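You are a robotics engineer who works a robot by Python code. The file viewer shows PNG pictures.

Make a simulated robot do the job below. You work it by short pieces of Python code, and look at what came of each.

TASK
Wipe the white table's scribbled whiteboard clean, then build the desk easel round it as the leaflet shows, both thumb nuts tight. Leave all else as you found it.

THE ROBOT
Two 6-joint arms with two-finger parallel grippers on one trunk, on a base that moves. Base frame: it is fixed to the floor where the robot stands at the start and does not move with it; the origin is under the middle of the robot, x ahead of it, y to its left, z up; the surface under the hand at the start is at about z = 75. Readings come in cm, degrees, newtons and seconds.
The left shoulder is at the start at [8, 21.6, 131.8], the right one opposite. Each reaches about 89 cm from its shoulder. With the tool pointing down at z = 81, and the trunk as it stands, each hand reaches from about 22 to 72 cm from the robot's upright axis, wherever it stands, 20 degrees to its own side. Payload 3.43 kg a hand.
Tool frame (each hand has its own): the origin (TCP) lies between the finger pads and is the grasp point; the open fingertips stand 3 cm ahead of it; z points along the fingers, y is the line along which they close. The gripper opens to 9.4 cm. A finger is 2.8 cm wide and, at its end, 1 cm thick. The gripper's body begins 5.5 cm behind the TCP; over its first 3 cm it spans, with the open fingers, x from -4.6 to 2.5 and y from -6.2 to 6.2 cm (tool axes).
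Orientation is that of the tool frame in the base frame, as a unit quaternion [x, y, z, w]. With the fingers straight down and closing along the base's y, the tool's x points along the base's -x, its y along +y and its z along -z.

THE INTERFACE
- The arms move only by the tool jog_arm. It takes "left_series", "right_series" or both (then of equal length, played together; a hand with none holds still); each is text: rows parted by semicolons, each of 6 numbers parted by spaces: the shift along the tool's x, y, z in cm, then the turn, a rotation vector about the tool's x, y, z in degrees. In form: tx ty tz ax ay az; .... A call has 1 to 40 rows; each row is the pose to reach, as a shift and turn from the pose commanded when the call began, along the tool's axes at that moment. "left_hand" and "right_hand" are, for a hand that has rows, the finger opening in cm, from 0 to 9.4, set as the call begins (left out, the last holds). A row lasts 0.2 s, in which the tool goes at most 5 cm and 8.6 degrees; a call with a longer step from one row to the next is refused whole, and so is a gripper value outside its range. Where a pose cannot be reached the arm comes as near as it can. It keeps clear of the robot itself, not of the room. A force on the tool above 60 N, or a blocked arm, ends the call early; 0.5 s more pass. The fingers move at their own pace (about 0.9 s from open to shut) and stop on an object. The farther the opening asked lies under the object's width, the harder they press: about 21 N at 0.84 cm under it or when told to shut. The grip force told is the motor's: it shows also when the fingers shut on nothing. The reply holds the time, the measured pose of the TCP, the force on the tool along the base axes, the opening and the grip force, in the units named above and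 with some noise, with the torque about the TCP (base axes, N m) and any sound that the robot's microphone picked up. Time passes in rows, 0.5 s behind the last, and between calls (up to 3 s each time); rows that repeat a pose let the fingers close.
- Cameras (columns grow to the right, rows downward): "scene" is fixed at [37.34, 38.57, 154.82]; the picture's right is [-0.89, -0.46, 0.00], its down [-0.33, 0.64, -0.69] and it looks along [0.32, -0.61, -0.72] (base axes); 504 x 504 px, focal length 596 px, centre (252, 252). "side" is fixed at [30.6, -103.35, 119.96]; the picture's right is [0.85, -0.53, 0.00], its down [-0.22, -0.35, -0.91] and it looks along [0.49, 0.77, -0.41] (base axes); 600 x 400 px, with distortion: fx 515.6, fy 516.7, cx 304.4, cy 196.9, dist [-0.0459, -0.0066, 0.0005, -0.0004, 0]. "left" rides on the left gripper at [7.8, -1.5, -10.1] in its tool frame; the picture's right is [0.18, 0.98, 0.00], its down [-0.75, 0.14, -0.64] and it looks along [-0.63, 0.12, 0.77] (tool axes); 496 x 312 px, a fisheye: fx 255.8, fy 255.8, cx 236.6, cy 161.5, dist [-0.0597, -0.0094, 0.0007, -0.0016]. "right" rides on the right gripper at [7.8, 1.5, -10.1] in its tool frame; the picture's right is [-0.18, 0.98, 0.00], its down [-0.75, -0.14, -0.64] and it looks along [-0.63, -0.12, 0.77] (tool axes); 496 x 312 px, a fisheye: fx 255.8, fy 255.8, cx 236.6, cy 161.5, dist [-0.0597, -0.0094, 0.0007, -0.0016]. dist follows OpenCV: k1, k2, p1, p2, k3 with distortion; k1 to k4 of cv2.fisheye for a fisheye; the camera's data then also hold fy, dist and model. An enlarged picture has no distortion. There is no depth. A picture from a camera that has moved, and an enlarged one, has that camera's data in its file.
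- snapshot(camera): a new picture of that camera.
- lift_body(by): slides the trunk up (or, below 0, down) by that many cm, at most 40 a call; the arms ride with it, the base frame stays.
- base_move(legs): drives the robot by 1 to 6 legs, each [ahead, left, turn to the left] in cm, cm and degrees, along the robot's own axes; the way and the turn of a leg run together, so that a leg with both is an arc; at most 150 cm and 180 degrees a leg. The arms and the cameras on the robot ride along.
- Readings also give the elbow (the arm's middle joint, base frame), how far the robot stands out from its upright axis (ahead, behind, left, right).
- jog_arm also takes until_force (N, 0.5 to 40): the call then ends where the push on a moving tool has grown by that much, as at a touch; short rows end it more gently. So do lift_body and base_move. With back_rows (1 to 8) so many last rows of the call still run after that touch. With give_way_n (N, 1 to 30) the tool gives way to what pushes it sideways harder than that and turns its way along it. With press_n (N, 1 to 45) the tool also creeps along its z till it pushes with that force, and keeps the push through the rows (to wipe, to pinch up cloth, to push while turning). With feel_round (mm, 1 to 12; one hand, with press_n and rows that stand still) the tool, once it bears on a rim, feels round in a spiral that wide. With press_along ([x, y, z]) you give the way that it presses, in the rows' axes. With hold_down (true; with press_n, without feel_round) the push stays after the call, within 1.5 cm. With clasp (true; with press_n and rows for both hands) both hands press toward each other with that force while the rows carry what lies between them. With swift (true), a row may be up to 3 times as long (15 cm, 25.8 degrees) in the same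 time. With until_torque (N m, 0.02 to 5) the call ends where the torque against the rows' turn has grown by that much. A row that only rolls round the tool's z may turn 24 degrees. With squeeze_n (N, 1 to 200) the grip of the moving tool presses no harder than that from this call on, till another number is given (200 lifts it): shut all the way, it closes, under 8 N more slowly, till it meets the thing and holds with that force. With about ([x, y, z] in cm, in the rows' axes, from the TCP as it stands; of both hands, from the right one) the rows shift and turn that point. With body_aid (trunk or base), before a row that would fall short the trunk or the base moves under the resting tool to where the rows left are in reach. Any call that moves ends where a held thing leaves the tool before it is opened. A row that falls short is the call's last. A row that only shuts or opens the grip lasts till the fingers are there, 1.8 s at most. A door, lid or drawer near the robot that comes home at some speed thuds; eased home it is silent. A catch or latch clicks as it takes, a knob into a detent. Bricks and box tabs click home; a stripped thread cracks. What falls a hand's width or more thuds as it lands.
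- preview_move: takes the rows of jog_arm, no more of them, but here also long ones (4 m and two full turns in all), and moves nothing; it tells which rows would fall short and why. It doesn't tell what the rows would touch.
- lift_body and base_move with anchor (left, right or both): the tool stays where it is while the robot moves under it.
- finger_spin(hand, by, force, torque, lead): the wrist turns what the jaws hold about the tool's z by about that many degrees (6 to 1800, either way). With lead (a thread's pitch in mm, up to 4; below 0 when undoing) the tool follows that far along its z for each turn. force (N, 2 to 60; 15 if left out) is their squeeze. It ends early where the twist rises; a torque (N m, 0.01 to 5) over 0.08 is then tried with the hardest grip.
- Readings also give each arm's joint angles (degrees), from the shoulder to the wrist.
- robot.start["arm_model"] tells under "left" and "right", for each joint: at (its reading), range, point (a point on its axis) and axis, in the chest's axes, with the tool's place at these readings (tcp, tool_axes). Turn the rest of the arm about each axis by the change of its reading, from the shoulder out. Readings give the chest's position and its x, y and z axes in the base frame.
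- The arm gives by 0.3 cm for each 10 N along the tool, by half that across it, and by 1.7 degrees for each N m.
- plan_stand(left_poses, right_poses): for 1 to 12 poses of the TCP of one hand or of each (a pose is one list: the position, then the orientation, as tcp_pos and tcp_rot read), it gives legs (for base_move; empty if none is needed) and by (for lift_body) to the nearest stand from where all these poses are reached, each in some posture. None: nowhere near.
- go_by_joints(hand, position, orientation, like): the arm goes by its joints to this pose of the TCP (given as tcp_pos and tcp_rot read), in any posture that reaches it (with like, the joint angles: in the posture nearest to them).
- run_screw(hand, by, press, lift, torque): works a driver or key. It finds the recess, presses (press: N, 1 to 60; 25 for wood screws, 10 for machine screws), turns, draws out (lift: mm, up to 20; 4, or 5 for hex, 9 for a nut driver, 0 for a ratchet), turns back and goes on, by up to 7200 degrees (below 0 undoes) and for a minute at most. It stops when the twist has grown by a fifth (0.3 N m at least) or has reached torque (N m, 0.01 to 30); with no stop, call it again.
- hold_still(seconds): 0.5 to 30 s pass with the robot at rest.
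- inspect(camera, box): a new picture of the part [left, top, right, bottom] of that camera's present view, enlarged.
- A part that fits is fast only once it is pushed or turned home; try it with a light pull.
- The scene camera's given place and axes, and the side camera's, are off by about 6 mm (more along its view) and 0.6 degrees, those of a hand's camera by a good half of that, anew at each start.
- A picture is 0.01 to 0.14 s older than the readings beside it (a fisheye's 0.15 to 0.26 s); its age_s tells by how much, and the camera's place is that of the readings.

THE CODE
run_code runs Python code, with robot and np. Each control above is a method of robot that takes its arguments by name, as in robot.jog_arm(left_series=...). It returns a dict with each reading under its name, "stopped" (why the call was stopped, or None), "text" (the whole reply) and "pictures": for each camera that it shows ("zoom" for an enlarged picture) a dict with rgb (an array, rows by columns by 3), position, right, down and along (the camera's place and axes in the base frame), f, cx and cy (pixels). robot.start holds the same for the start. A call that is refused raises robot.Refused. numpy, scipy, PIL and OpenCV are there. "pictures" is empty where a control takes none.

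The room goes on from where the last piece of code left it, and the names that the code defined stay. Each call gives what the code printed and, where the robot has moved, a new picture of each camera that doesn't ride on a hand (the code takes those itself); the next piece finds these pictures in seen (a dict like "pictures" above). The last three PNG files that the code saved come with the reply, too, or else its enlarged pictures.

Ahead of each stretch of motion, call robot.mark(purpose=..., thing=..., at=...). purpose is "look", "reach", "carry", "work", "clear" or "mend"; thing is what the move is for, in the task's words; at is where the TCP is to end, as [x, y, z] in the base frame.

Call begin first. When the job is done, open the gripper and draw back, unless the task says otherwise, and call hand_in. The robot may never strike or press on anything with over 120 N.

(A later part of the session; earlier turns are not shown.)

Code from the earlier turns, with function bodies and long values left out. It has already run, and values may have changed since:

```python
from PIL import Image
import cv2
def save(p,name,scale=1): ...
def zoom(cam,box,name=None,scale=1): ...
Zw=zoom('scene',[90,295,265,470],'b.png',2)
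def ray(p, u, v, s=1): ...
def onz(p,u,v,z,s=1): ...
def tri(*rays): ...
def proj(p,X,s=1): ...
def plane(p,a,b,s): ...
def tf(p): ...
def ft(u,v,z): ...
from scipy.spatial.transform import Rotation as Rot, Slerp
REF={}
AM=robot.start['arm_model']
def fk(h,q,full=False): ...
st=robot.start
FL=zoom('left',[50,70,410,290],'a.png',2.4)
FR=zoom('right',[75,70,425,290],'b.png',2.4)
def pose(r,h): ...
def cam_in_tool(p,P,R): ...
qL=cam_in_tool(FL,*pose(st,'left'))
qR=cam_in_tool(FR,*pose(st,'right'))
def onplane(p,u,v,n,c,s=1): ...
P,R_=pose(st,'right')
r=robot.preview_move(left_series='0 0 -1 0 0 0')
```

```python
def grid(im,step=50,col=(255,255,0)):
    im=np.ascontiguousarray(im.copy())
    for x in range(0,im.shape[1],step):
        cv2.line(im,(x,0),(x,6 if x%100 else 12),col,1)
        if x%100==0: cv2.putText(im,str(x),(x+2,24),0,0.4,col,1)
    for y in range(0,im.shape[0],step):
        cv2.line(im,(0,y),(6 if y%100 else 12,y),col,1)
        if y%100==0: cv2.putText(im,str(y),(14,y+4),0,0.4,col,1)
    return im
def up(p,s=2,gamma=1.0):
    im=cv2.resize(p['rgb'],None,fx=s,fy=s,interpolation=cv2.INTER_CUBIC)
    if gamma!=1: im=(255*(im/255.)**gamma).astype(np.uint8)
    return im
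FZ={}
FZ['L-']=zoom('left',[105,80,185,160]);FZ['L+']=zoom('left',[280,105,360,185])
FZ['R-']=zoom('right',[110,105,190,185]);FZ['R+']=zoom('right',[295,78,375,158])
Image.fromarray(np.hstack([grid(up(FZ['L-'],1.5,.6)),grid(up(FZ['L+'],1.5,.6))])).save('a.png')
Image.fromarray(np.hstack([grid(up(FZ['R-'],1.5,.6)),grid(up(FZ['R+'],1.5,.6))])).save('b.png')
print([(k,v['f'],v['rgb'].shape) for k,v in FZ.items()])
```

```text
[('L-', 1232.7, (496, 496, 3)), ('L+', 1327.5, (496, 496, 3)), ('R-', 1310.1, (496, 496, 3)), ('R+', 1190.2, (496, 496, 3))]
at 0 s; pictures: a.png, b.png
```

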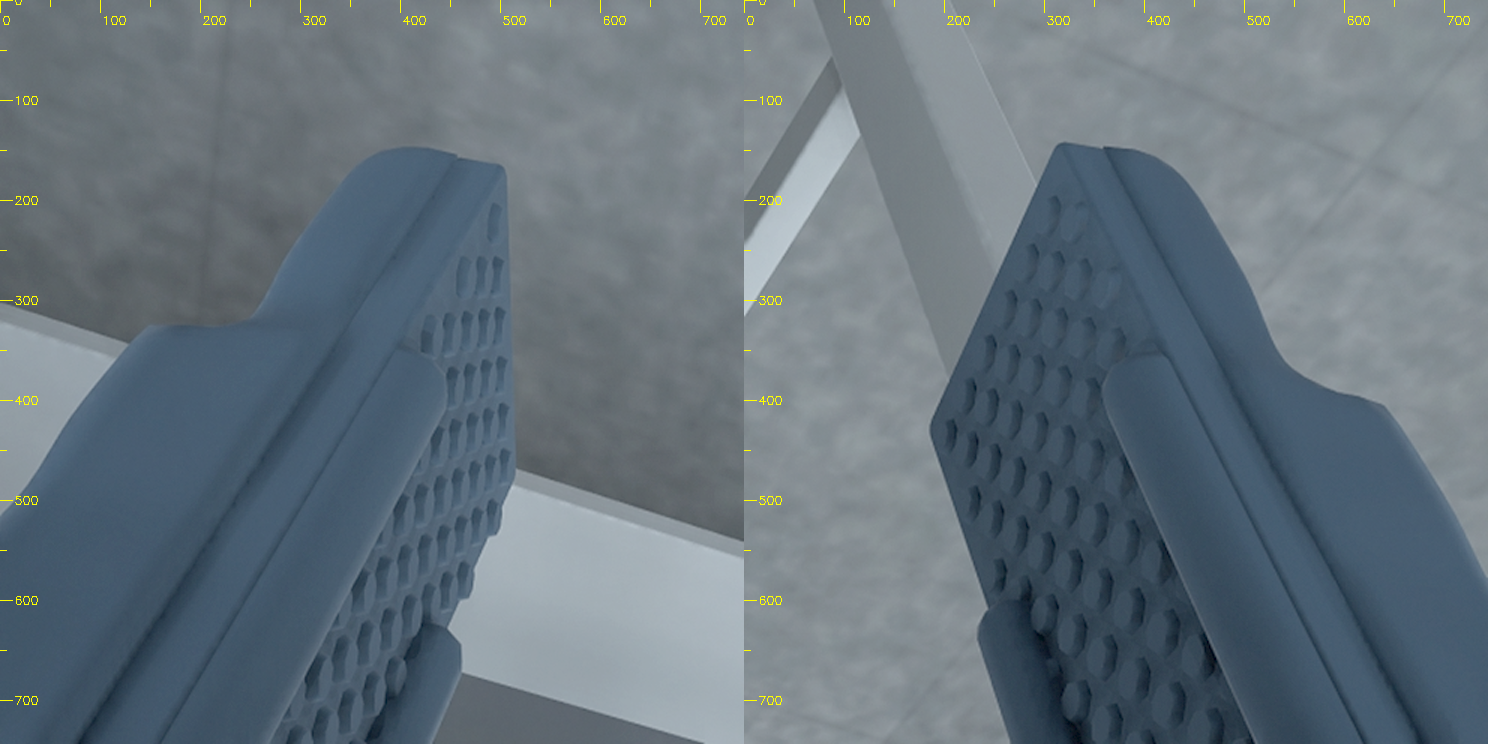

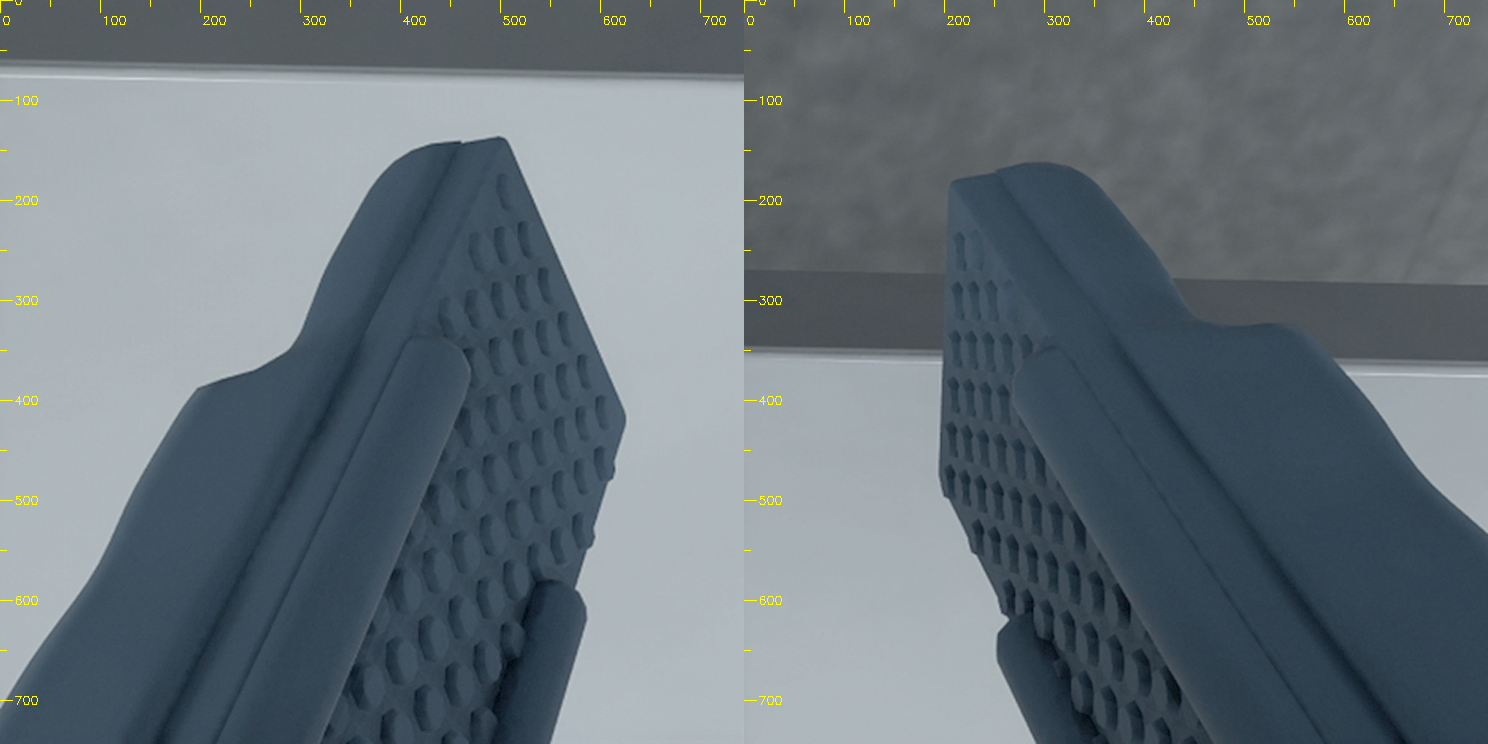

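```python
from scipy.optimize import least_squares
from scipy.ndimage import gaussian_filter1d
cur=dict(robot.start)
def Rz(a): return Rot.from_euler('z',a,degrees=True).as_matrix()
def Ry(a): return Rot.from_euler('y',a,degrees=True).as_matrix()
def Rx(a): return Rot.from_euler('x',a,degrees=True).as_matrix()
def Rax(ax,a): ax=np.array(ax,float); return Rot.from_rotvec(ax/np.linalg.norm(ax)*np.radians(a)).as_matrix()
def unit(v): v=np.array(v,float); return v/np.linalg.norm(v)
RT=Rz(-12.3)   # table frame -> base frame
# ---------- everything below is planned in the TABLE frame (u,v,z)
def tpose(r,h):
    P,R=pose(r,h); return RT.T@P,RT.T@R
def stand(r=None):
    r=r or cur; c=RT.T@np.array(r['chest position']); return np.array([c[0],c[1],r['robot x, y, heading'][2]+12.3,c[2]])
def ori(z,x):
    z=unit(z);x=np.array(x,float);x=unit(x-z*(x@z));return np.column_stack([x,np.cross(z,x),z])
R0t=np.diag([-1.,1,-1]);LIM=np.array([107,124,147,164,115,172.]);LIMlo=np.array([-107,-66,2,-164,-115,-172.])
L1=np.hypot(3.71,36.24);L2=np.hypot(3.70,31.76);A1=np.arctan2(3.71,36.24);A2=np.arctan2(3.70,31.76)
def ik(h,P,R,sd,prev=None,both=False):
    s=1 if h=='left' else -1;B=Rz(sd[2]);C=np.array([sd[0],sd[1],sd[3]])
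    S=np.array([7.97,s*21.56,0.02]);W=B.T@(P-20.5*R[:,2]-C)-S;Rb=B.T@R
    a=np.arctan2(W[1],W[0]);r=np.hypot(W[0],W[1]);D=np.hypot(r,W[2])
    c=(D*D-L1*L1-L2*L2)/(2*L1*L2);g=np.arccos(np.clip(c,-1,1))
    q4=g+A1+A2;q2=np.arctan2(r,-W[2])-np.arctan2(L2*np.sin(g),L1+L2*np.cos(g))-A1
    M=(Rz(np.degrees(a))@Ry(-np.degrees(q2+q4))).T@Rb@R0t
    b=np.arccos(np.clip(M[2,2],-1,1));sols=[]
    for sg in(1,-1):
        e1=np.arctan2(sg*M[1,2],sg*M[0,2]);e3=np.arctan2(sg*M[2,1],-sg*M[2,0])
        sols.append(np.degrees([s*a,q2,q4,s*e1,-sg*b,s*e3]))
    E=C+B@(S+L1*np.array([np.sin(q2+A1)*np.cos(a),np.sin(q2+A1)*np.sin(a),-np.cos(q2+A1)]))
    info=dict(reach=L1+L2-D,E=E,S=C+B@S,W=P-20.5*R[:,2])
    if both: return sols,info
    if prev is None: return sols[0],info
    for q in sols:
        for i in(3,5): q[i]+=360*np.round((prev[i]-q[i])/360)
    return min(sols,key=lambda q:np.abs(q-prev).sum()),info
def margin(q): return float(np.min(np.minimum(LIM-q,q-LIMlo)))
def qnow(h): return np.array(cur[h+'_joint angles'])[[0,1,3,4,5,6]]
for h in('left','right'): print(ik(h,*tpose(cur,h),stand())[0],qnow(h))
CMD={h:tpose(cur,h) for h in('left','right')}
def path(h,vias,v=4.0,w=7.5,blend=3.0,start=None,n=None,ease=True):
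    ps=[start or CMD[h]]+list(vias);Pd=[ps[0][0]];Q=[Rot.from_matrix(ps[0][1]).as_quat()]
    for (p0,r0),(p1,r1) in zip(ps[:-1],ps[1:]):
        rv=Rot.from_matrix(r0.T@r1).as_rotvec();m=max(2,int(max(np.linalg.norm(np.array(p1)-p0)/0.1,np.degrees(np.linalg.norm(rv))/0.3)))
        t=np.linspace(0,1,m+1)[1:]
        Pd+=list(np.array(p0)+np.outer(t,np.array(p1)-p0));Q+=list((Rot.from_matrix(r0)*Rot.from_rotvec(np.outer(t,rv))).as_quat())
    Pd=np.array(Pd,float);Q=np.array(Q)
    for i in range(1,len(Q)):
        if Q[i]@Q[i-1]<0:Q[i]*=-1
    X=np.hstack([Pd,Q])
    if len(vias)>1 and blend>0:
        k=min(len(X)-1,int(blend*20)+1);Xp=np.vstack([2*X[0]-X[k:0:-1],X,2*X[-1]-X[-2:-k-2:-1]])
        X=gaussian_filter1d(Xp,blend*5,axis=0,truncate=3.9)[k:-k]
    Pd=X[:,:3];Rs=Rot.from_quat(X[:,3:])
    ds=np.maximum(np.linalg.norm(np.diff(Pd,axis=0),axis=1)/v,np.degrees((Rs[:-1].inv()*Rs[1:]).magnitude())/w)+1e-9
    s=np.r_[0,np.cumsum(ds)];L=s[-1]
    def prof(n): 
        i=np.arange(n)+.5; return np.minimum(1,np.minimum(i,n-i)/1.8) if ease else np.ones(n)
    if n is None:
        n=1
        while prof(n).sum()<L:n+=1
    si=np.cumsum(prof(n));si*=L/si[-1];si=np.minimum(si,L)
    Ro=Slerp(s,Rs)(si).as_matrix();Po=np.column_stack([np.interp(si,s,Pd[:,i]) for i in range(3)])
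    out=[(Po[i],Ro[i]) for i in range(n)];out[-1]=(np.array(vias[-1][0],float),vias[-1][1]);return out
def series(h,poses,start=None):
    P0,R0=start or CMD[h]
    return '; '.join(' '.join('%.3f'%x for x in np.r_[R0.T@(P-P0),np.degrees(Rot.from_matrix(R0.T@R).as_rotvec())]) for P,R in poses)
def box_pts(lo,hi): return np.array([[x,y,z] for x in np.linspace(lo[0],hi[0],3) for y in np.linspace(lo[1],hi[1],3) for z in np.linspace(lo[2],hi[2],3)])
def body(h,P,R,info,width=9.4):
    s=-1 if h=='left' else 1;o={}
    o['fing']=(np.vstack([box_pts([-1.4,sg*width/2,-5.5],[1.4,sg*(width/2+1),3]) for sg in(1,-1)])@R.T+P,0)
    o['body']=(np.vstack([box_pts([-2.5,-4.8,-11.5],[2.5,4.8,-5.5]),box_pts([-4.6,-2.5,-11.5],[-2.5,2.5,-7])])@R.T+P,0)
    o['cam']=(np.array([[8.8,s*1.7,-11.2],[6,s*1,-12]])@R.T+P,2.3)
    o['wrist']=(np.array([[0,0,-14.5],[0,0,-22]])@R.T+P,4.7)
    o['fore']=(np.linspace(info['E'],info['W'],9),5.5);o['upper']=(np.linspace(info['S'],info['E'],6),7)
    return o
def dbox(X,c,hs,Rb=np.eye(3)):
    d=np.abs((X-c)@Rb)-hs;return np.linalg.norm(np.maximum(d,0),axis=1)+np.minimum(d.max(1),0)
ZT=75.2
OBS={'table':(np.array([90.3,0,ZT-1.5]),np.array([35.3,90,1.5]),np.eye(3)),
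 'leaf':(np.array([91.3,-35.5,88.6]),np.array([.3,21.2,15]),Ry(28)),
 'wall':(np.array([136,0,100]),np.array([10,200,100]),np.eye(3)),
 'base':(np.array([75,-14.9,77.2]),np.array([5.4,13.6,1.6]),np.eye(3))}
def check(h,poses,sd=None,q0=None,width=9.4,show=True):
    sd=stand() if sd is None else sd;q=qnow(h) if q0 is None else q0;Qs=[];re=[];cl={}
    for i,(P,R) in enumerate(poses):
        q,info=ik(h,np.array(P,float),R,sd,q);Qs.append(q);re.append(info['reach'])
        for k,(X,rad) in body(h,P,R,info,width).items():
            for o,b in OBS.items():
                d=dbox(X,*b).min()-rad
                if d<cl.get((k,o),(4,0))[0]: cl[(k,o)]=(round(float(d),1),i)
    Qs=np.array(Qs)
    if show:
        print(h,'rows',len(poses),'margin %.1f'%min(margin(q) for q in Qs),'reach %.1f'%min(re),'maxstep',np.abs(np.diff(Qs,axis=0)).max(0).round(0) if len(Qs)>1 else '')
        print('  qmin',Qs.min(0).round(0),'qmax',Qs.max(0).round(0),'qend',Qs[-1].round(0));print('  near',cl)
    return Qs[-1]
def report(r):
    print('t',r.get('time'),'stopped:',r['stopped'])
    for h in('left','right'):
        P,R=tpose(r,h);e=Rot.from_matrix(R@CMD[h][1].T).as_rotvec()
        print(' ',h,'P',P.round(2),'err',(P-CMD[h][0]).round(2),np.degrees(e).round(1),'F',(RT.T@np.array(r[h+'_ft_force'])).round(1),'T',(RT.T@np.array(r[h+'_torque'])).round(2),'w',r[h+'_width'],'g',r[h+'_grip_force'],'q',qnow(h).round(0))
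    print('  stand',stand().round(2),{k:v for k,v in r.items() if k not in robot.start})
def jog(left=None,right=None,lw=None,rw=None,quiet=False,**kw):
    global cur
    a=dict(kw);n=max(len(left or []),len(right or []))
    for h,ps,wd in(('left',left,lw),('right',right,rw)):
        if ps:
            ps=list(ps)+[ps[-1]]*(n-len(ps));a[h+'_series']=series(h,ps)
            if wd is not None:a[h+'_hand']=wd
    r=robot.jog_arm(**a);cur=r
    for h,ps in(('left',left),('right',right)):
        if ps: CMD[h]=(np.array(ps[-1][0],float),ps[-1][1])
    if not quiet: report(r)
    return r
def sync(h=None):
    for k in([h] if h else['left','right']): CMD[k]=tpose(cur,k)
def drive(u,v,hd,via=(),**kw):
    global cur
    legs=[];s=stand()[:3].copy()
    for (a,b,c) in list(via)+[(u,v,hd)]:
        d=Rz(s[2]).T@np.array([a-s[0],b-s[1],0]);th=np.radians(c-s[2])
        if abs(th)>1e-3: d=Rz(-np.degrees(th)/2)@d*(th/2)/np.sin(th/2)
        legs.append([round(float(d[0]),2),round(float(d[1]),2),round(float(c-s[2]),2)]);s=np.array([a,b,c],float)
    print('legs',legs);cur=robot.base_move(legs=legs,**kw);sync();report(cur);return cur
def lift(by,**kw):
    global cur
    cur=robot.lift_body(by=by,**kw);sync();report(cur);return cur
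def mark(purpose,thing,at): robot.mark(purpose=purpose,thing=thing,at=[round(float(x),1) for x in RT@np.array(at,float)])
print(stand(),CMD)
```

```text
[   3.564    7.292  107.891    0.008 -115.069   -3.66 ] [   3.8    7.4  107.9    0.  -115.2   -3.8]
[   0.937    9.275  105.517   -0.126 -114.789   -0.89 ] [   0.8    9.4  105.4    0.  -114.8   -0.8]
[  0.049   0.103  12.4   131.82 ] {'left': (array([40.351, 33.495, 86.03 ]), array([[-0.977, -0.213,  0.002],
       [-0.213,  0.977,  0.   ],
       [-0.002,  0.   , -1.   ]])), 'right': (array([ 51.563, -11.356,  86.13 ]), array([[-0.977, -0.213,  0.   ],
       [-0.213,  0.977, -0.002],
       [ 0.   , -0.002, -1.   ]]))}
at 0 s; pictures: none, as the robot has not moved
```

```python
DOWN=np.array([0,0,-1.]);eU=np.array([1.,0,0]);eV=np.array([0,1.,0]);eZ=np.array([0,0,1.])
def hd(a): return np.array([np.cos(np.radians(a)),np.sin(np.radians(a)),0])
def down(yaw=0): return ori(DOWN,-hd(yaw))
def show(h,P,R,sd):
    sols,info=ik(h,np.array(P,float),R,sd,both=True);print(h,np.round(P,1),'reach %.1f'%info['reach'],[(q.round(0),round(margin(q))) for q in sols],'E',info['E'].round(0))
for sd in([27,12,0,131.8],[28,14,0,131.8]):
    print(sd)
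    show('left',[90.7,20.9,78.5],down(35),sd);show('left',[90.7,20.9,86],down(35),sd)
    show('left',[72,16,98],ori(-eV,-eU),sd);show('right',[68,11.2,98],ori(eV,-eU),sd)
    for t in(55,65):
        t=np.radians(t);show('left',[68.5,26,78],ori([0,-np.sin(t),-np.cos(t)],[0,-np.cos(t),np.sin(t)]),sd)
    for p in([62,8,79.2],[75,18,79.2],[62,18,84]): show('right',p,down(90),sd)
# scribble in table frame
im=Zw['rgb'].astype(float).mean(2);ys,xs=np.nonzero(im<75)
pts=np.array([tf(onz(Zw,x,y,75.7)) for x,y in zip(xs,ys)])
m=(pts[:,0]>61)&(pts[:,0]<76)&(pts[:,1]>4.5)&(pts[:,1]<25.2)
def rect(p,u0,u1,v0,v1,z,k=40,corr=None):
    us=np.arange(u1,u0,-1/k);vs=np.arange(v1,v0,-1/k);U,Vv=np.meshgrid(us,vs,indexing='ij')
    X=np.stack([U,Vv,np.full_like(U,z)],-1)@RT.T;d=X-p['position'];x=d@p['right'];y=d@p['down'];zz=d@p['along']
    if p.get('model')=='fisheye':
        r=np.hypot(x,y);t=np.arctan2(r,zz);kk=p['dist'];td=t*(1+kk[0]*t**2+kk[1]*t**4+kk[2]*t**6+kk[3]*t**8);mu=p['cx']+p['f']*td*x/r;mv=p['cy']+p['fy']*td*y/r
    else: mu=p['cx']+p['f']*x/zz;mv=p['cy']+p['f']*y/zz
    im=cv2.remap(p['rgb'],mu.astype(np.float32),mv.astype(np.float32),cv2.INTER_CUBIC)
    im=np.ascontiguousarray(im)
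    stp=1 if (u1-u0)<26 else 2
    for u in range(int(np.ceil(u0)),int(u1)+1,stp): y=int((u1-u)*k);cv2.line(im,(0,y),(8,y),(255,255,0),1);cv2.putText(im,str(u),(10,y+4),0,.4,(255,255,0),1)
    for v in range(int(np.ceil(v0)),int(v1)+1,stp): x=int((v1-v)*k);cv2.line(im,(x,0),(x,8),(255,255,0),1);cv2.putText(im,str(v),(x-8,22),0,.4,(255,255,0),1)
    return im
Image.fromarray(rect(Zw,58,78,2,27,75.7)).save('a.png')
```

```text
[27, 12, 0, 131.8]
left [90.7 20.9 78.5] reach 2.5 [(array([-13.,  40.,  44.,   0., -83.,  48.]), 32), (array([ -13.,   40.,   44., -180.,   83., -132.]), -16)] E [ 60.  28. 106.]
left [90.7 20.9 86. ] reach 5.9 [(array([-13.,  38.,  61.,   0., -98.,  48.]), 17), (array([ -13.,   38.,   61., -180.,   98., -132.]), -16)] E [ 60.  28. 106.]
left [72 16 98] reach 18.2 [(array([  5.,   2.,  98.,  91., -94.,  11.]), 21), (array([   5.,    2.,   98.,  -89.,   94., -169.]), 3)] E [40. 34. 96.]
right [68.  11.2 98. ] reach 21.1 [(array([ -0.,  -4., 105.,  90., -90.,  11.]), 25), (array([  -0.,   -4.,  105.,  -90.,   90., -169.]), 3)] E [ 36. -10.  95.]
left [68.5 26.  78. ] reach 13.8 [(array([  15.,   -1.,   87.,   53., -100.,   78.]), 15), (array([  15.,   -1.,   87., -127.,  100., -102.]), 15)] E [38. 34. 96.]
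left [68.5 26.  78. ] reach 11.1 [(array([  18.,    1.,   79.,   62., -102.,   73.]), 13), (array([  18.,    1.,   79., -118.,  102., -107.]), 13)] E [39. 35. 96.]
right [62.   8.  79.2] reach 22.9 [(array([ -33.,   -5.,  109.,   -0., -104.,  -57.]), 11), (array([-33.,  -5., 109., 180., 104., 123.]), -16)] E [35. -9. 95.]
right [75.  18.  79.2] reach 10.1 [(array([-35.,  21.,  76.,  -0., -97., -55.]), 18), (array([-35.,  21.,  76., 180.,  97., 125.]), -16)] E [49. -0. 99.]
right [62 18 84] reach 21.1 [(array([ -46.,    6.,  105.,   -0., -112.,  -44.]), 3), (array([-46.,   6., 105., 180., 112., 136.]), -16)] E [40. -4. 96.]
[28, 14, 0, 131.8]
left [90.7 20.9 78.5] reach 2.9 [(array([-15.,  38.,  46.,   0., -85.,  50.]), 30), (array([ -15.,   38.,   46., -180.,   85., -130.]), -16)] E [ 60.  29. 106.]
left [90.7 20.9 86. ] reach 6.3 [(array([-15.,  37.,  62.,   0., -99.,  50.]), 16), (array([ -15.,   37.,   62., -180.,   99., -130.]), -16)] E [ 60.  29. 105.]
left [72 16 98] reach 19.0 [(array([  1.,   1., 100.,  90., -91.,  11.]), 24), (array([   1.,    1.,  100.,  -90.,   91., -169.]), 3)] E [40. 36. 96.]
right [68.  11.2 98. ] reach 21.8 [(array([  3.,  -6., 107.,  91., -93.,  11.]), 22), (array([   3.,   -6.,  107.,  -89.,   93., -169.]), 3)] E [36. -8. 95.]
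left [68.5 26.  78. ] reach 14.7 [(array([ 13.,  -3.,  89.,  54., -98.,  80.]), 17), (array([  13.,   -3.,   89., -126.,   98., -100.]), 17)] E [38. 36. 95.]
left [68.5 26.  78. ] reach 12.0 [(array([  15.,   -1.,   82.,   62., -100.,   75.]), 15), (array([  15.,   -1.,   82., -118.,  100., -105.]), 15)] E [39. 36. 96.]
right [62.   8.  79.2] reach 24.2 [(array([ -31.,   -8.,  112.,   -0., -104.,  -59.]), 11), (array([-31.,  -8., 112., 180., 104., 121.]), -16)] E [35. -8. 95.]
right [75.  18.  79.2] reach 11.8 [(array([-33.,  18.,  81.,  -0., -99., -57.]), 16), (array([-33.,  18.,  81., 180.,  99., 123.]), -16)] E [48.  0. 98.]
right [62 18 84] reach 22.8 [(array([ -44.,    3.,  109.,   -0., -112.,  -46.]), 3), (array([-44.,   3., 109., 180., 112., 134.]), -16)] E [40. -4. 96.]
at 0 s; pictures: a.png
```

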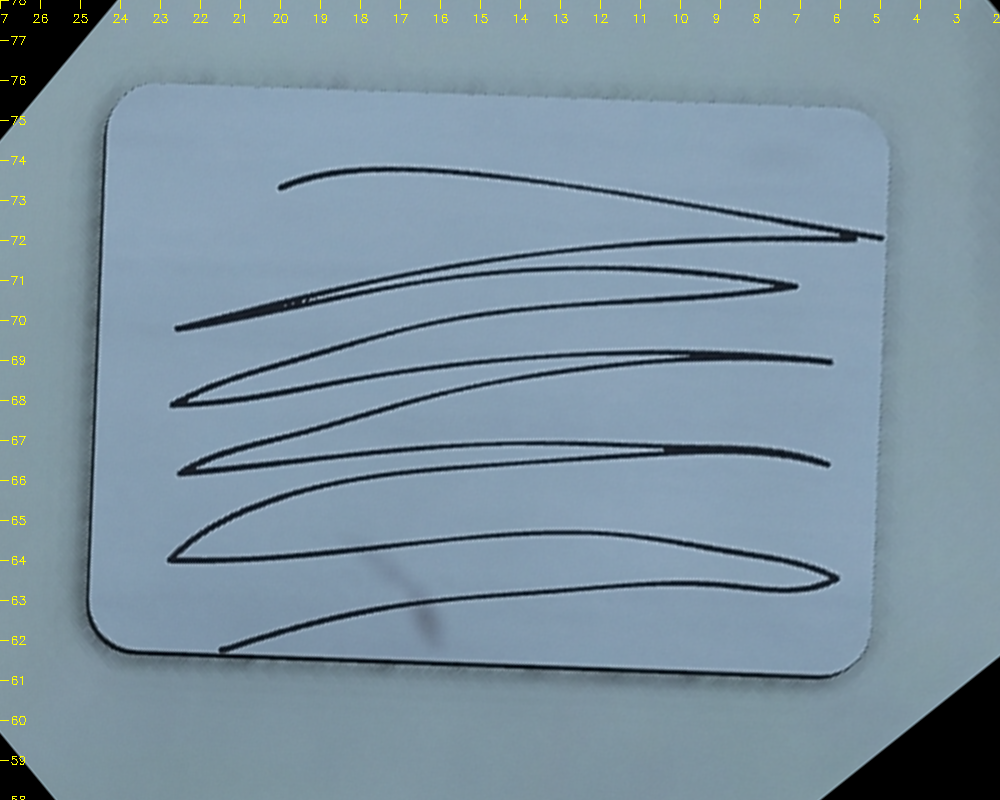

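```python
ST0=dict(robot.start)
mark('reach','eraser',[73.5,36,86])
r=drive(27,12,0)
print(r['text'])
def hz(cam,box,name=None,s=2,gamma=1):
    z=robot.inspect(camera=cam,box=[int(b) for b in box])['pictures']['zoom'];z['cam']=cam
    z['tcp']={h:pose(cur,h) for h in('left','right')}
    if name: Image.fromarray(grid(up(z,s,gamma))).save(name)
    return z
def snap(cam,name=None,s=2,gamma=1):
    z=robot.snapshot(camera=cam)['pictures'][cam];z['cam']=cam
    z['tcp']={h:pose(cur,h) for h in('left','right')}
    if name: Image.fromarray(grid(up(z,s,gamma))).save(name)
    return z
L1_=snap('left','a.png');R1_=snap('right','b.png')
```

```text
legs [[28.13, 8.93, -12.4]]
t 3.1 stopped: None
  left P [73.02 35.21 86.09] err [0. 0. 0.] [0. 0. 0.] F [ 0.2 -0.3 -1. ] T [-0.02  0.03  0.  ] w 9.42 g 0.1 q [   4.    7.  108.    0. -115.   -4.]
  right P [ 74.09 -11.    86.15] err [0. 0. 0.] [0. 0. 0.] F [ 0.6 -0.1 -0.1] T [0.02 0.   0.02] w 9.43 g 0.1 q [   1.    9.  105.    0. -115.   -1.]
  stand [ 26.24  11.38  -0.5  131.8 ] {}
time: 3.1
left_tcp_pos: [78.85, 18.85, 86.09]
left_tcp_rot: [0.111, 0.994, -0.001, 0.001]
left_ft_force: [0.1, -0.3, -1.0]
left_torque: [-0.01, 0.03, 0.0]
left_width: 9.42
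left_grip_force: 0.1
left_joint angles: [3.8, 7.4, 0.0, 107.8, 0.0, -115.2, -3.8]
left_elbow: [48.98, 23.53, 96.38]
right_tcp_pos: [70.05, -26.53, 86.15]
right_tcp_rot: [0.11, 0.994, 0.001, 0.0]
right_ft_force: [0.6, -0.2, -0.1]
right_torque: [0.02, 0.0, 0.02]
right_width: 9.43
right_grip_force: 0.1
right_joint angles: [0.8, 9.4, 0.0, 105.4, 0.0, -114.8, -0.8]
right_elbow: [40.61, -19.69, 96.64]
trunk travel left (down, up): [-65.0, 19.0]
robot x, y, heading: [28.41, 5.65, -12.8]
stands out: [52.5, 39.8, 35.5, 36.3]
chest position: [28.06, 5.53, 131.8]
chest axes: [[0.9754, -0.2204, 0.001], [0.2204, 0.9754, 0.0004], [-0.0011, -0.0002, 1.0]]
at 3 s; pictures: scene, side, a.png, b.png
```

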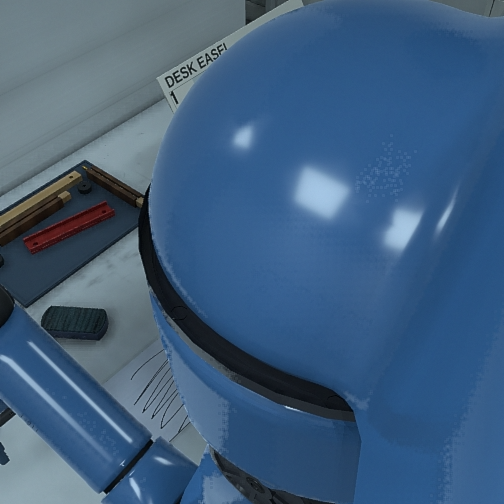

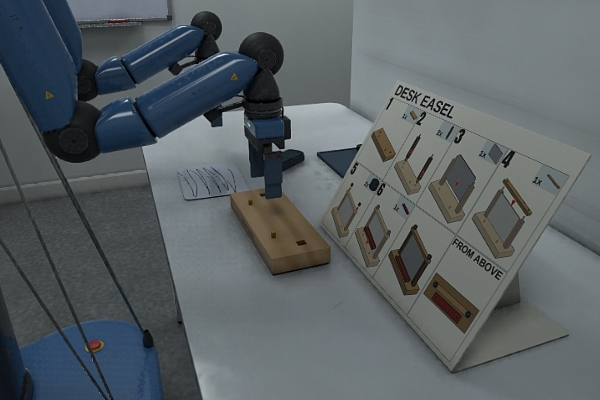

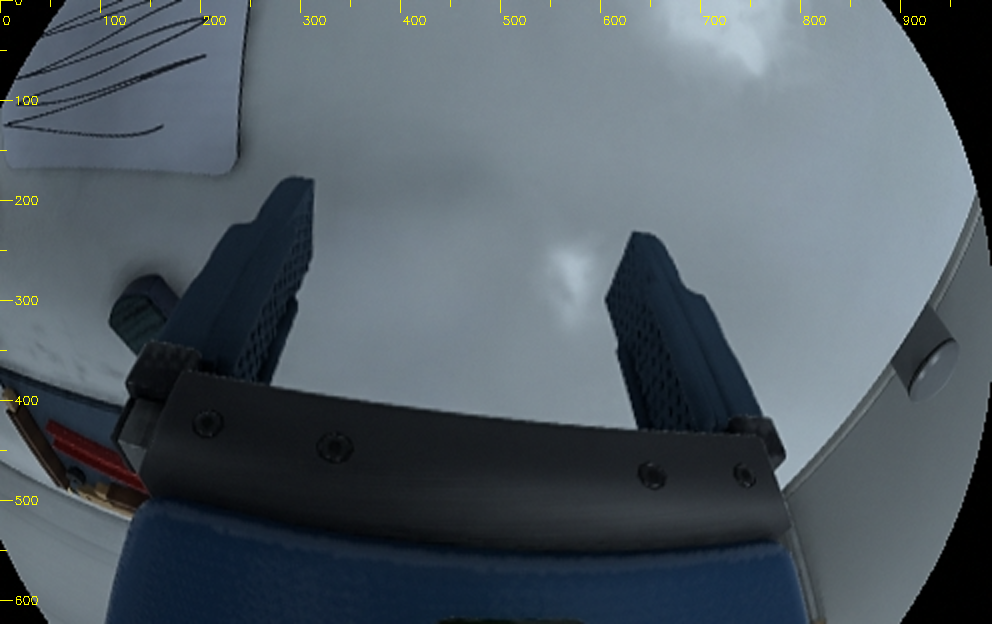

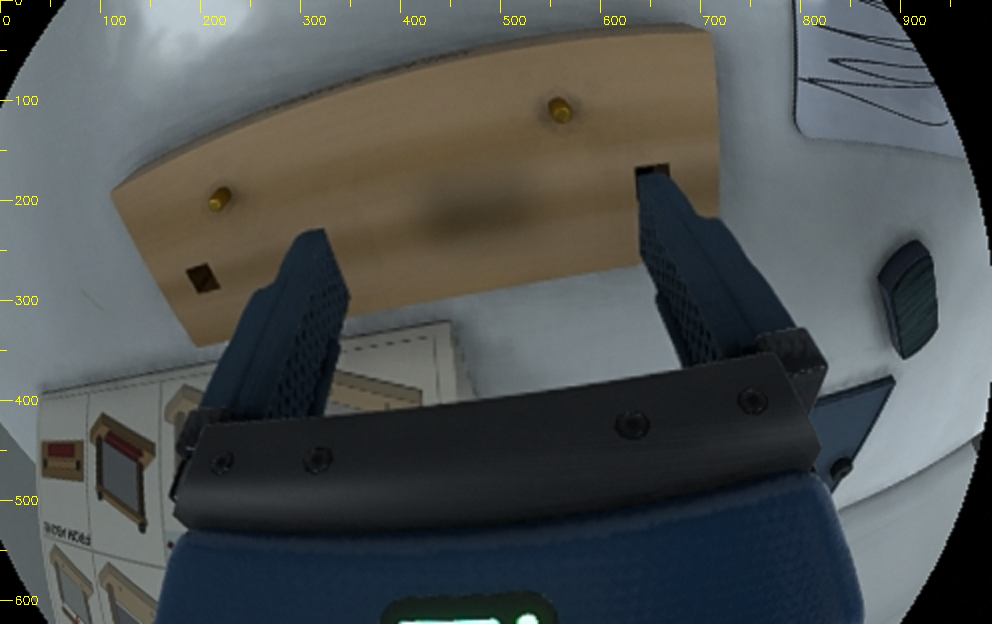

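```python
Ra=hz('right',[50,60,160,180],'a.png')
Rb=hz('right',[260,5,420,100],'b.png')
Rc=hz('right',[385,0,490,190],'c.png')
```

```text
at 3 s; pictures: a.png, b.png, c.png
```

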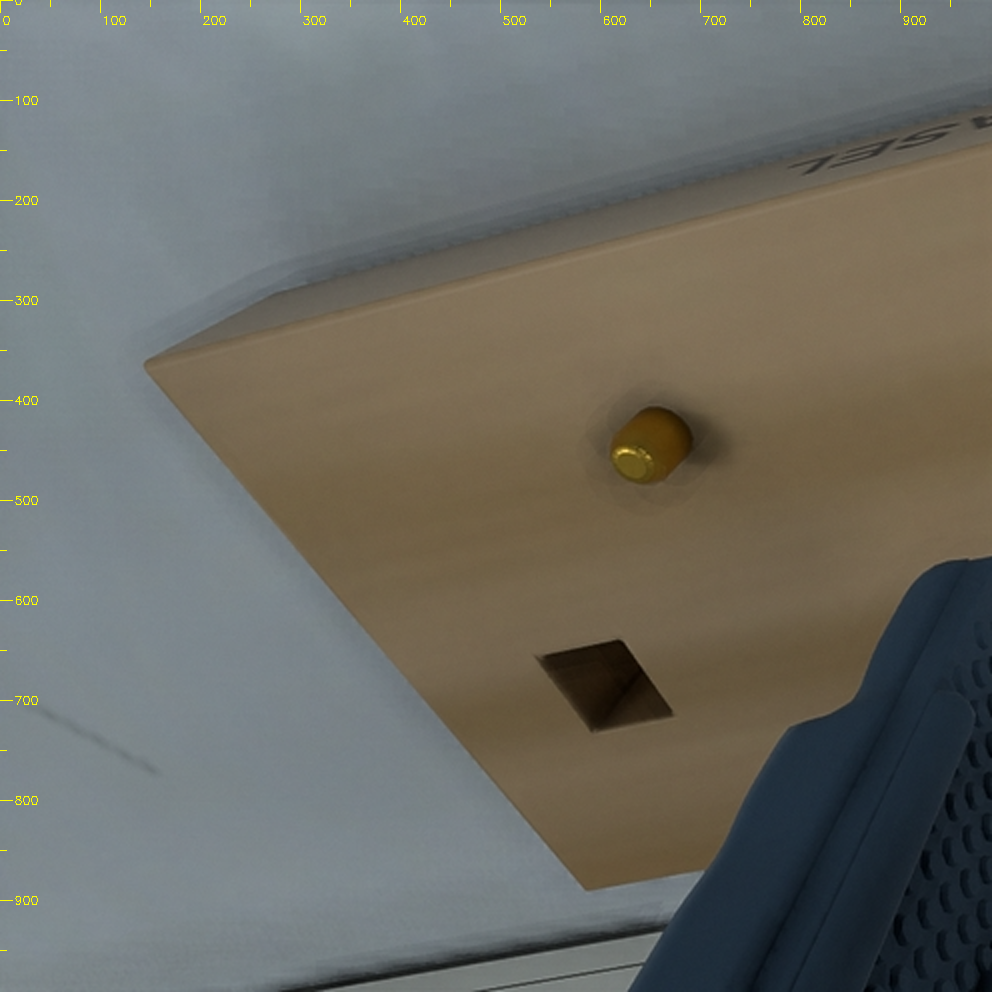

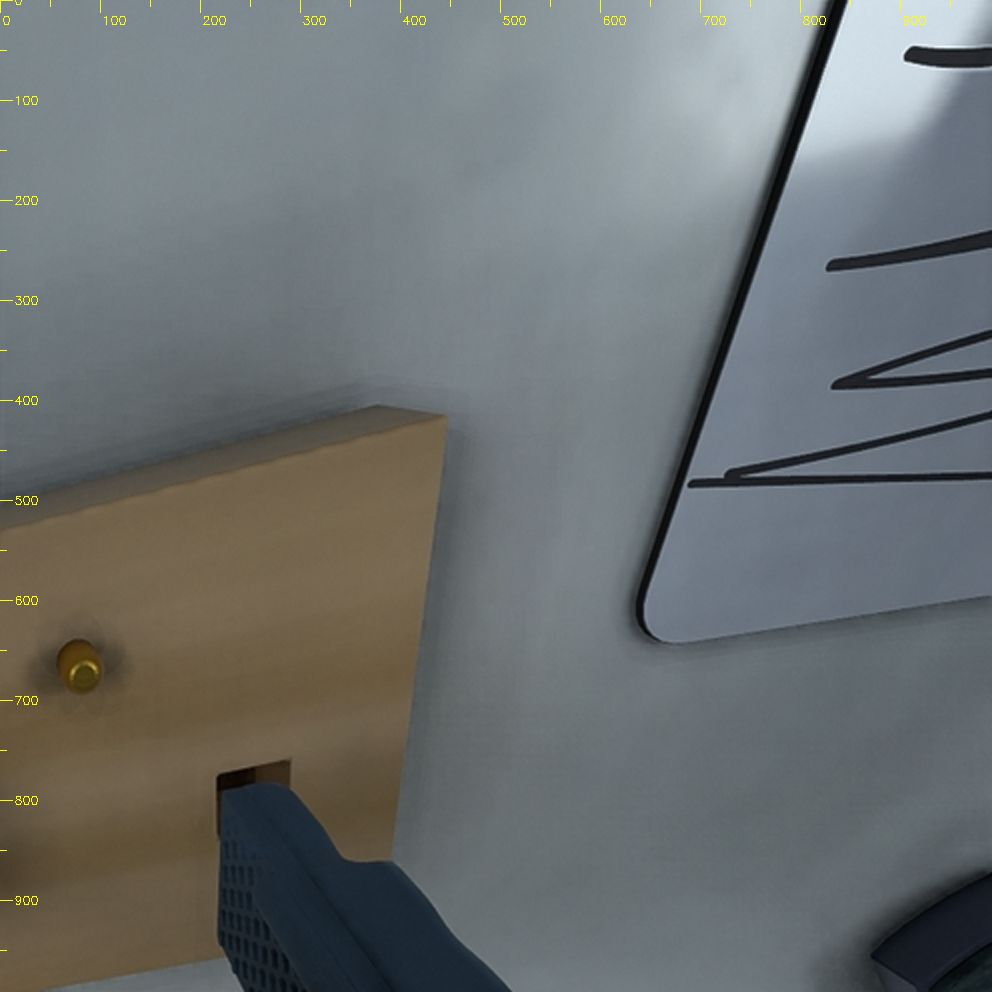

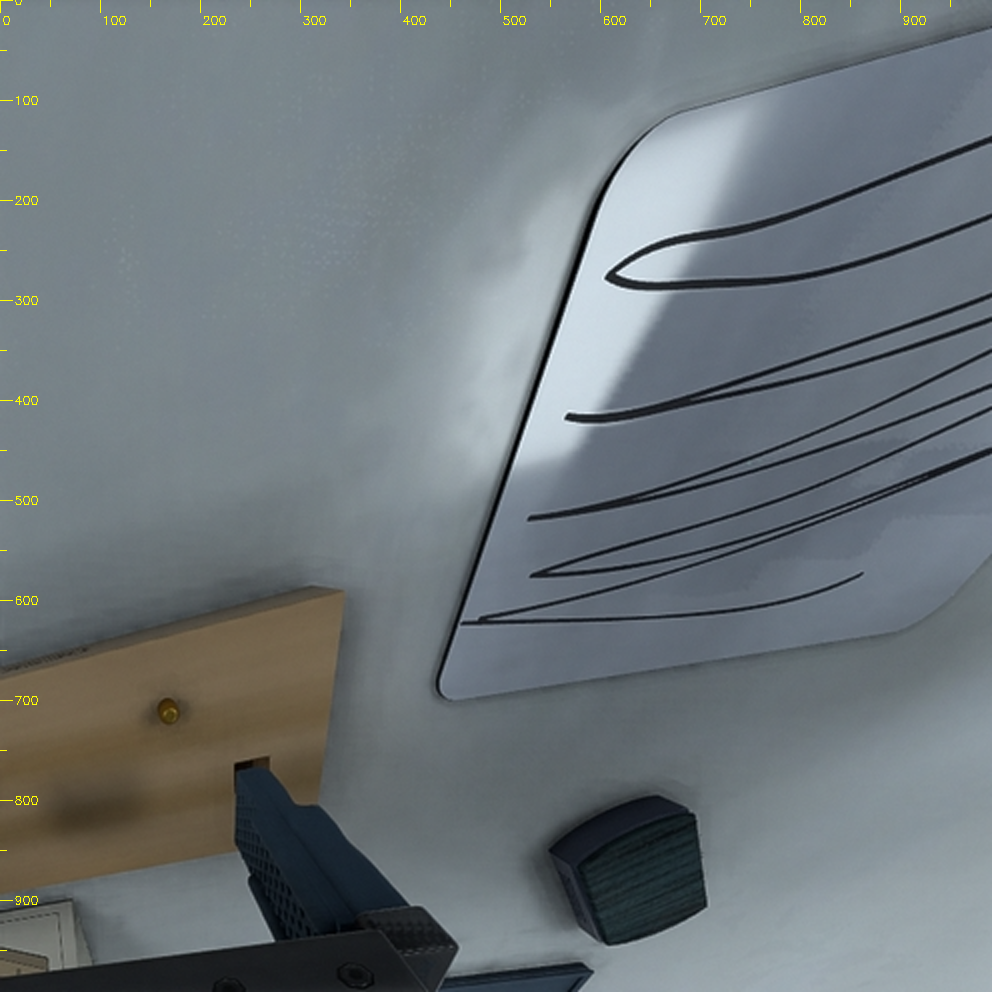

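```python
La=hz('left',[0,0,130,100],'a.png')
Sg2=hz('side',[215,130,335,210],'b.png')
Lb=hz('left',[5,130,100,250],'c.png')
```

```text
at 3 s; pictures: a.png, b.png, c.png
```

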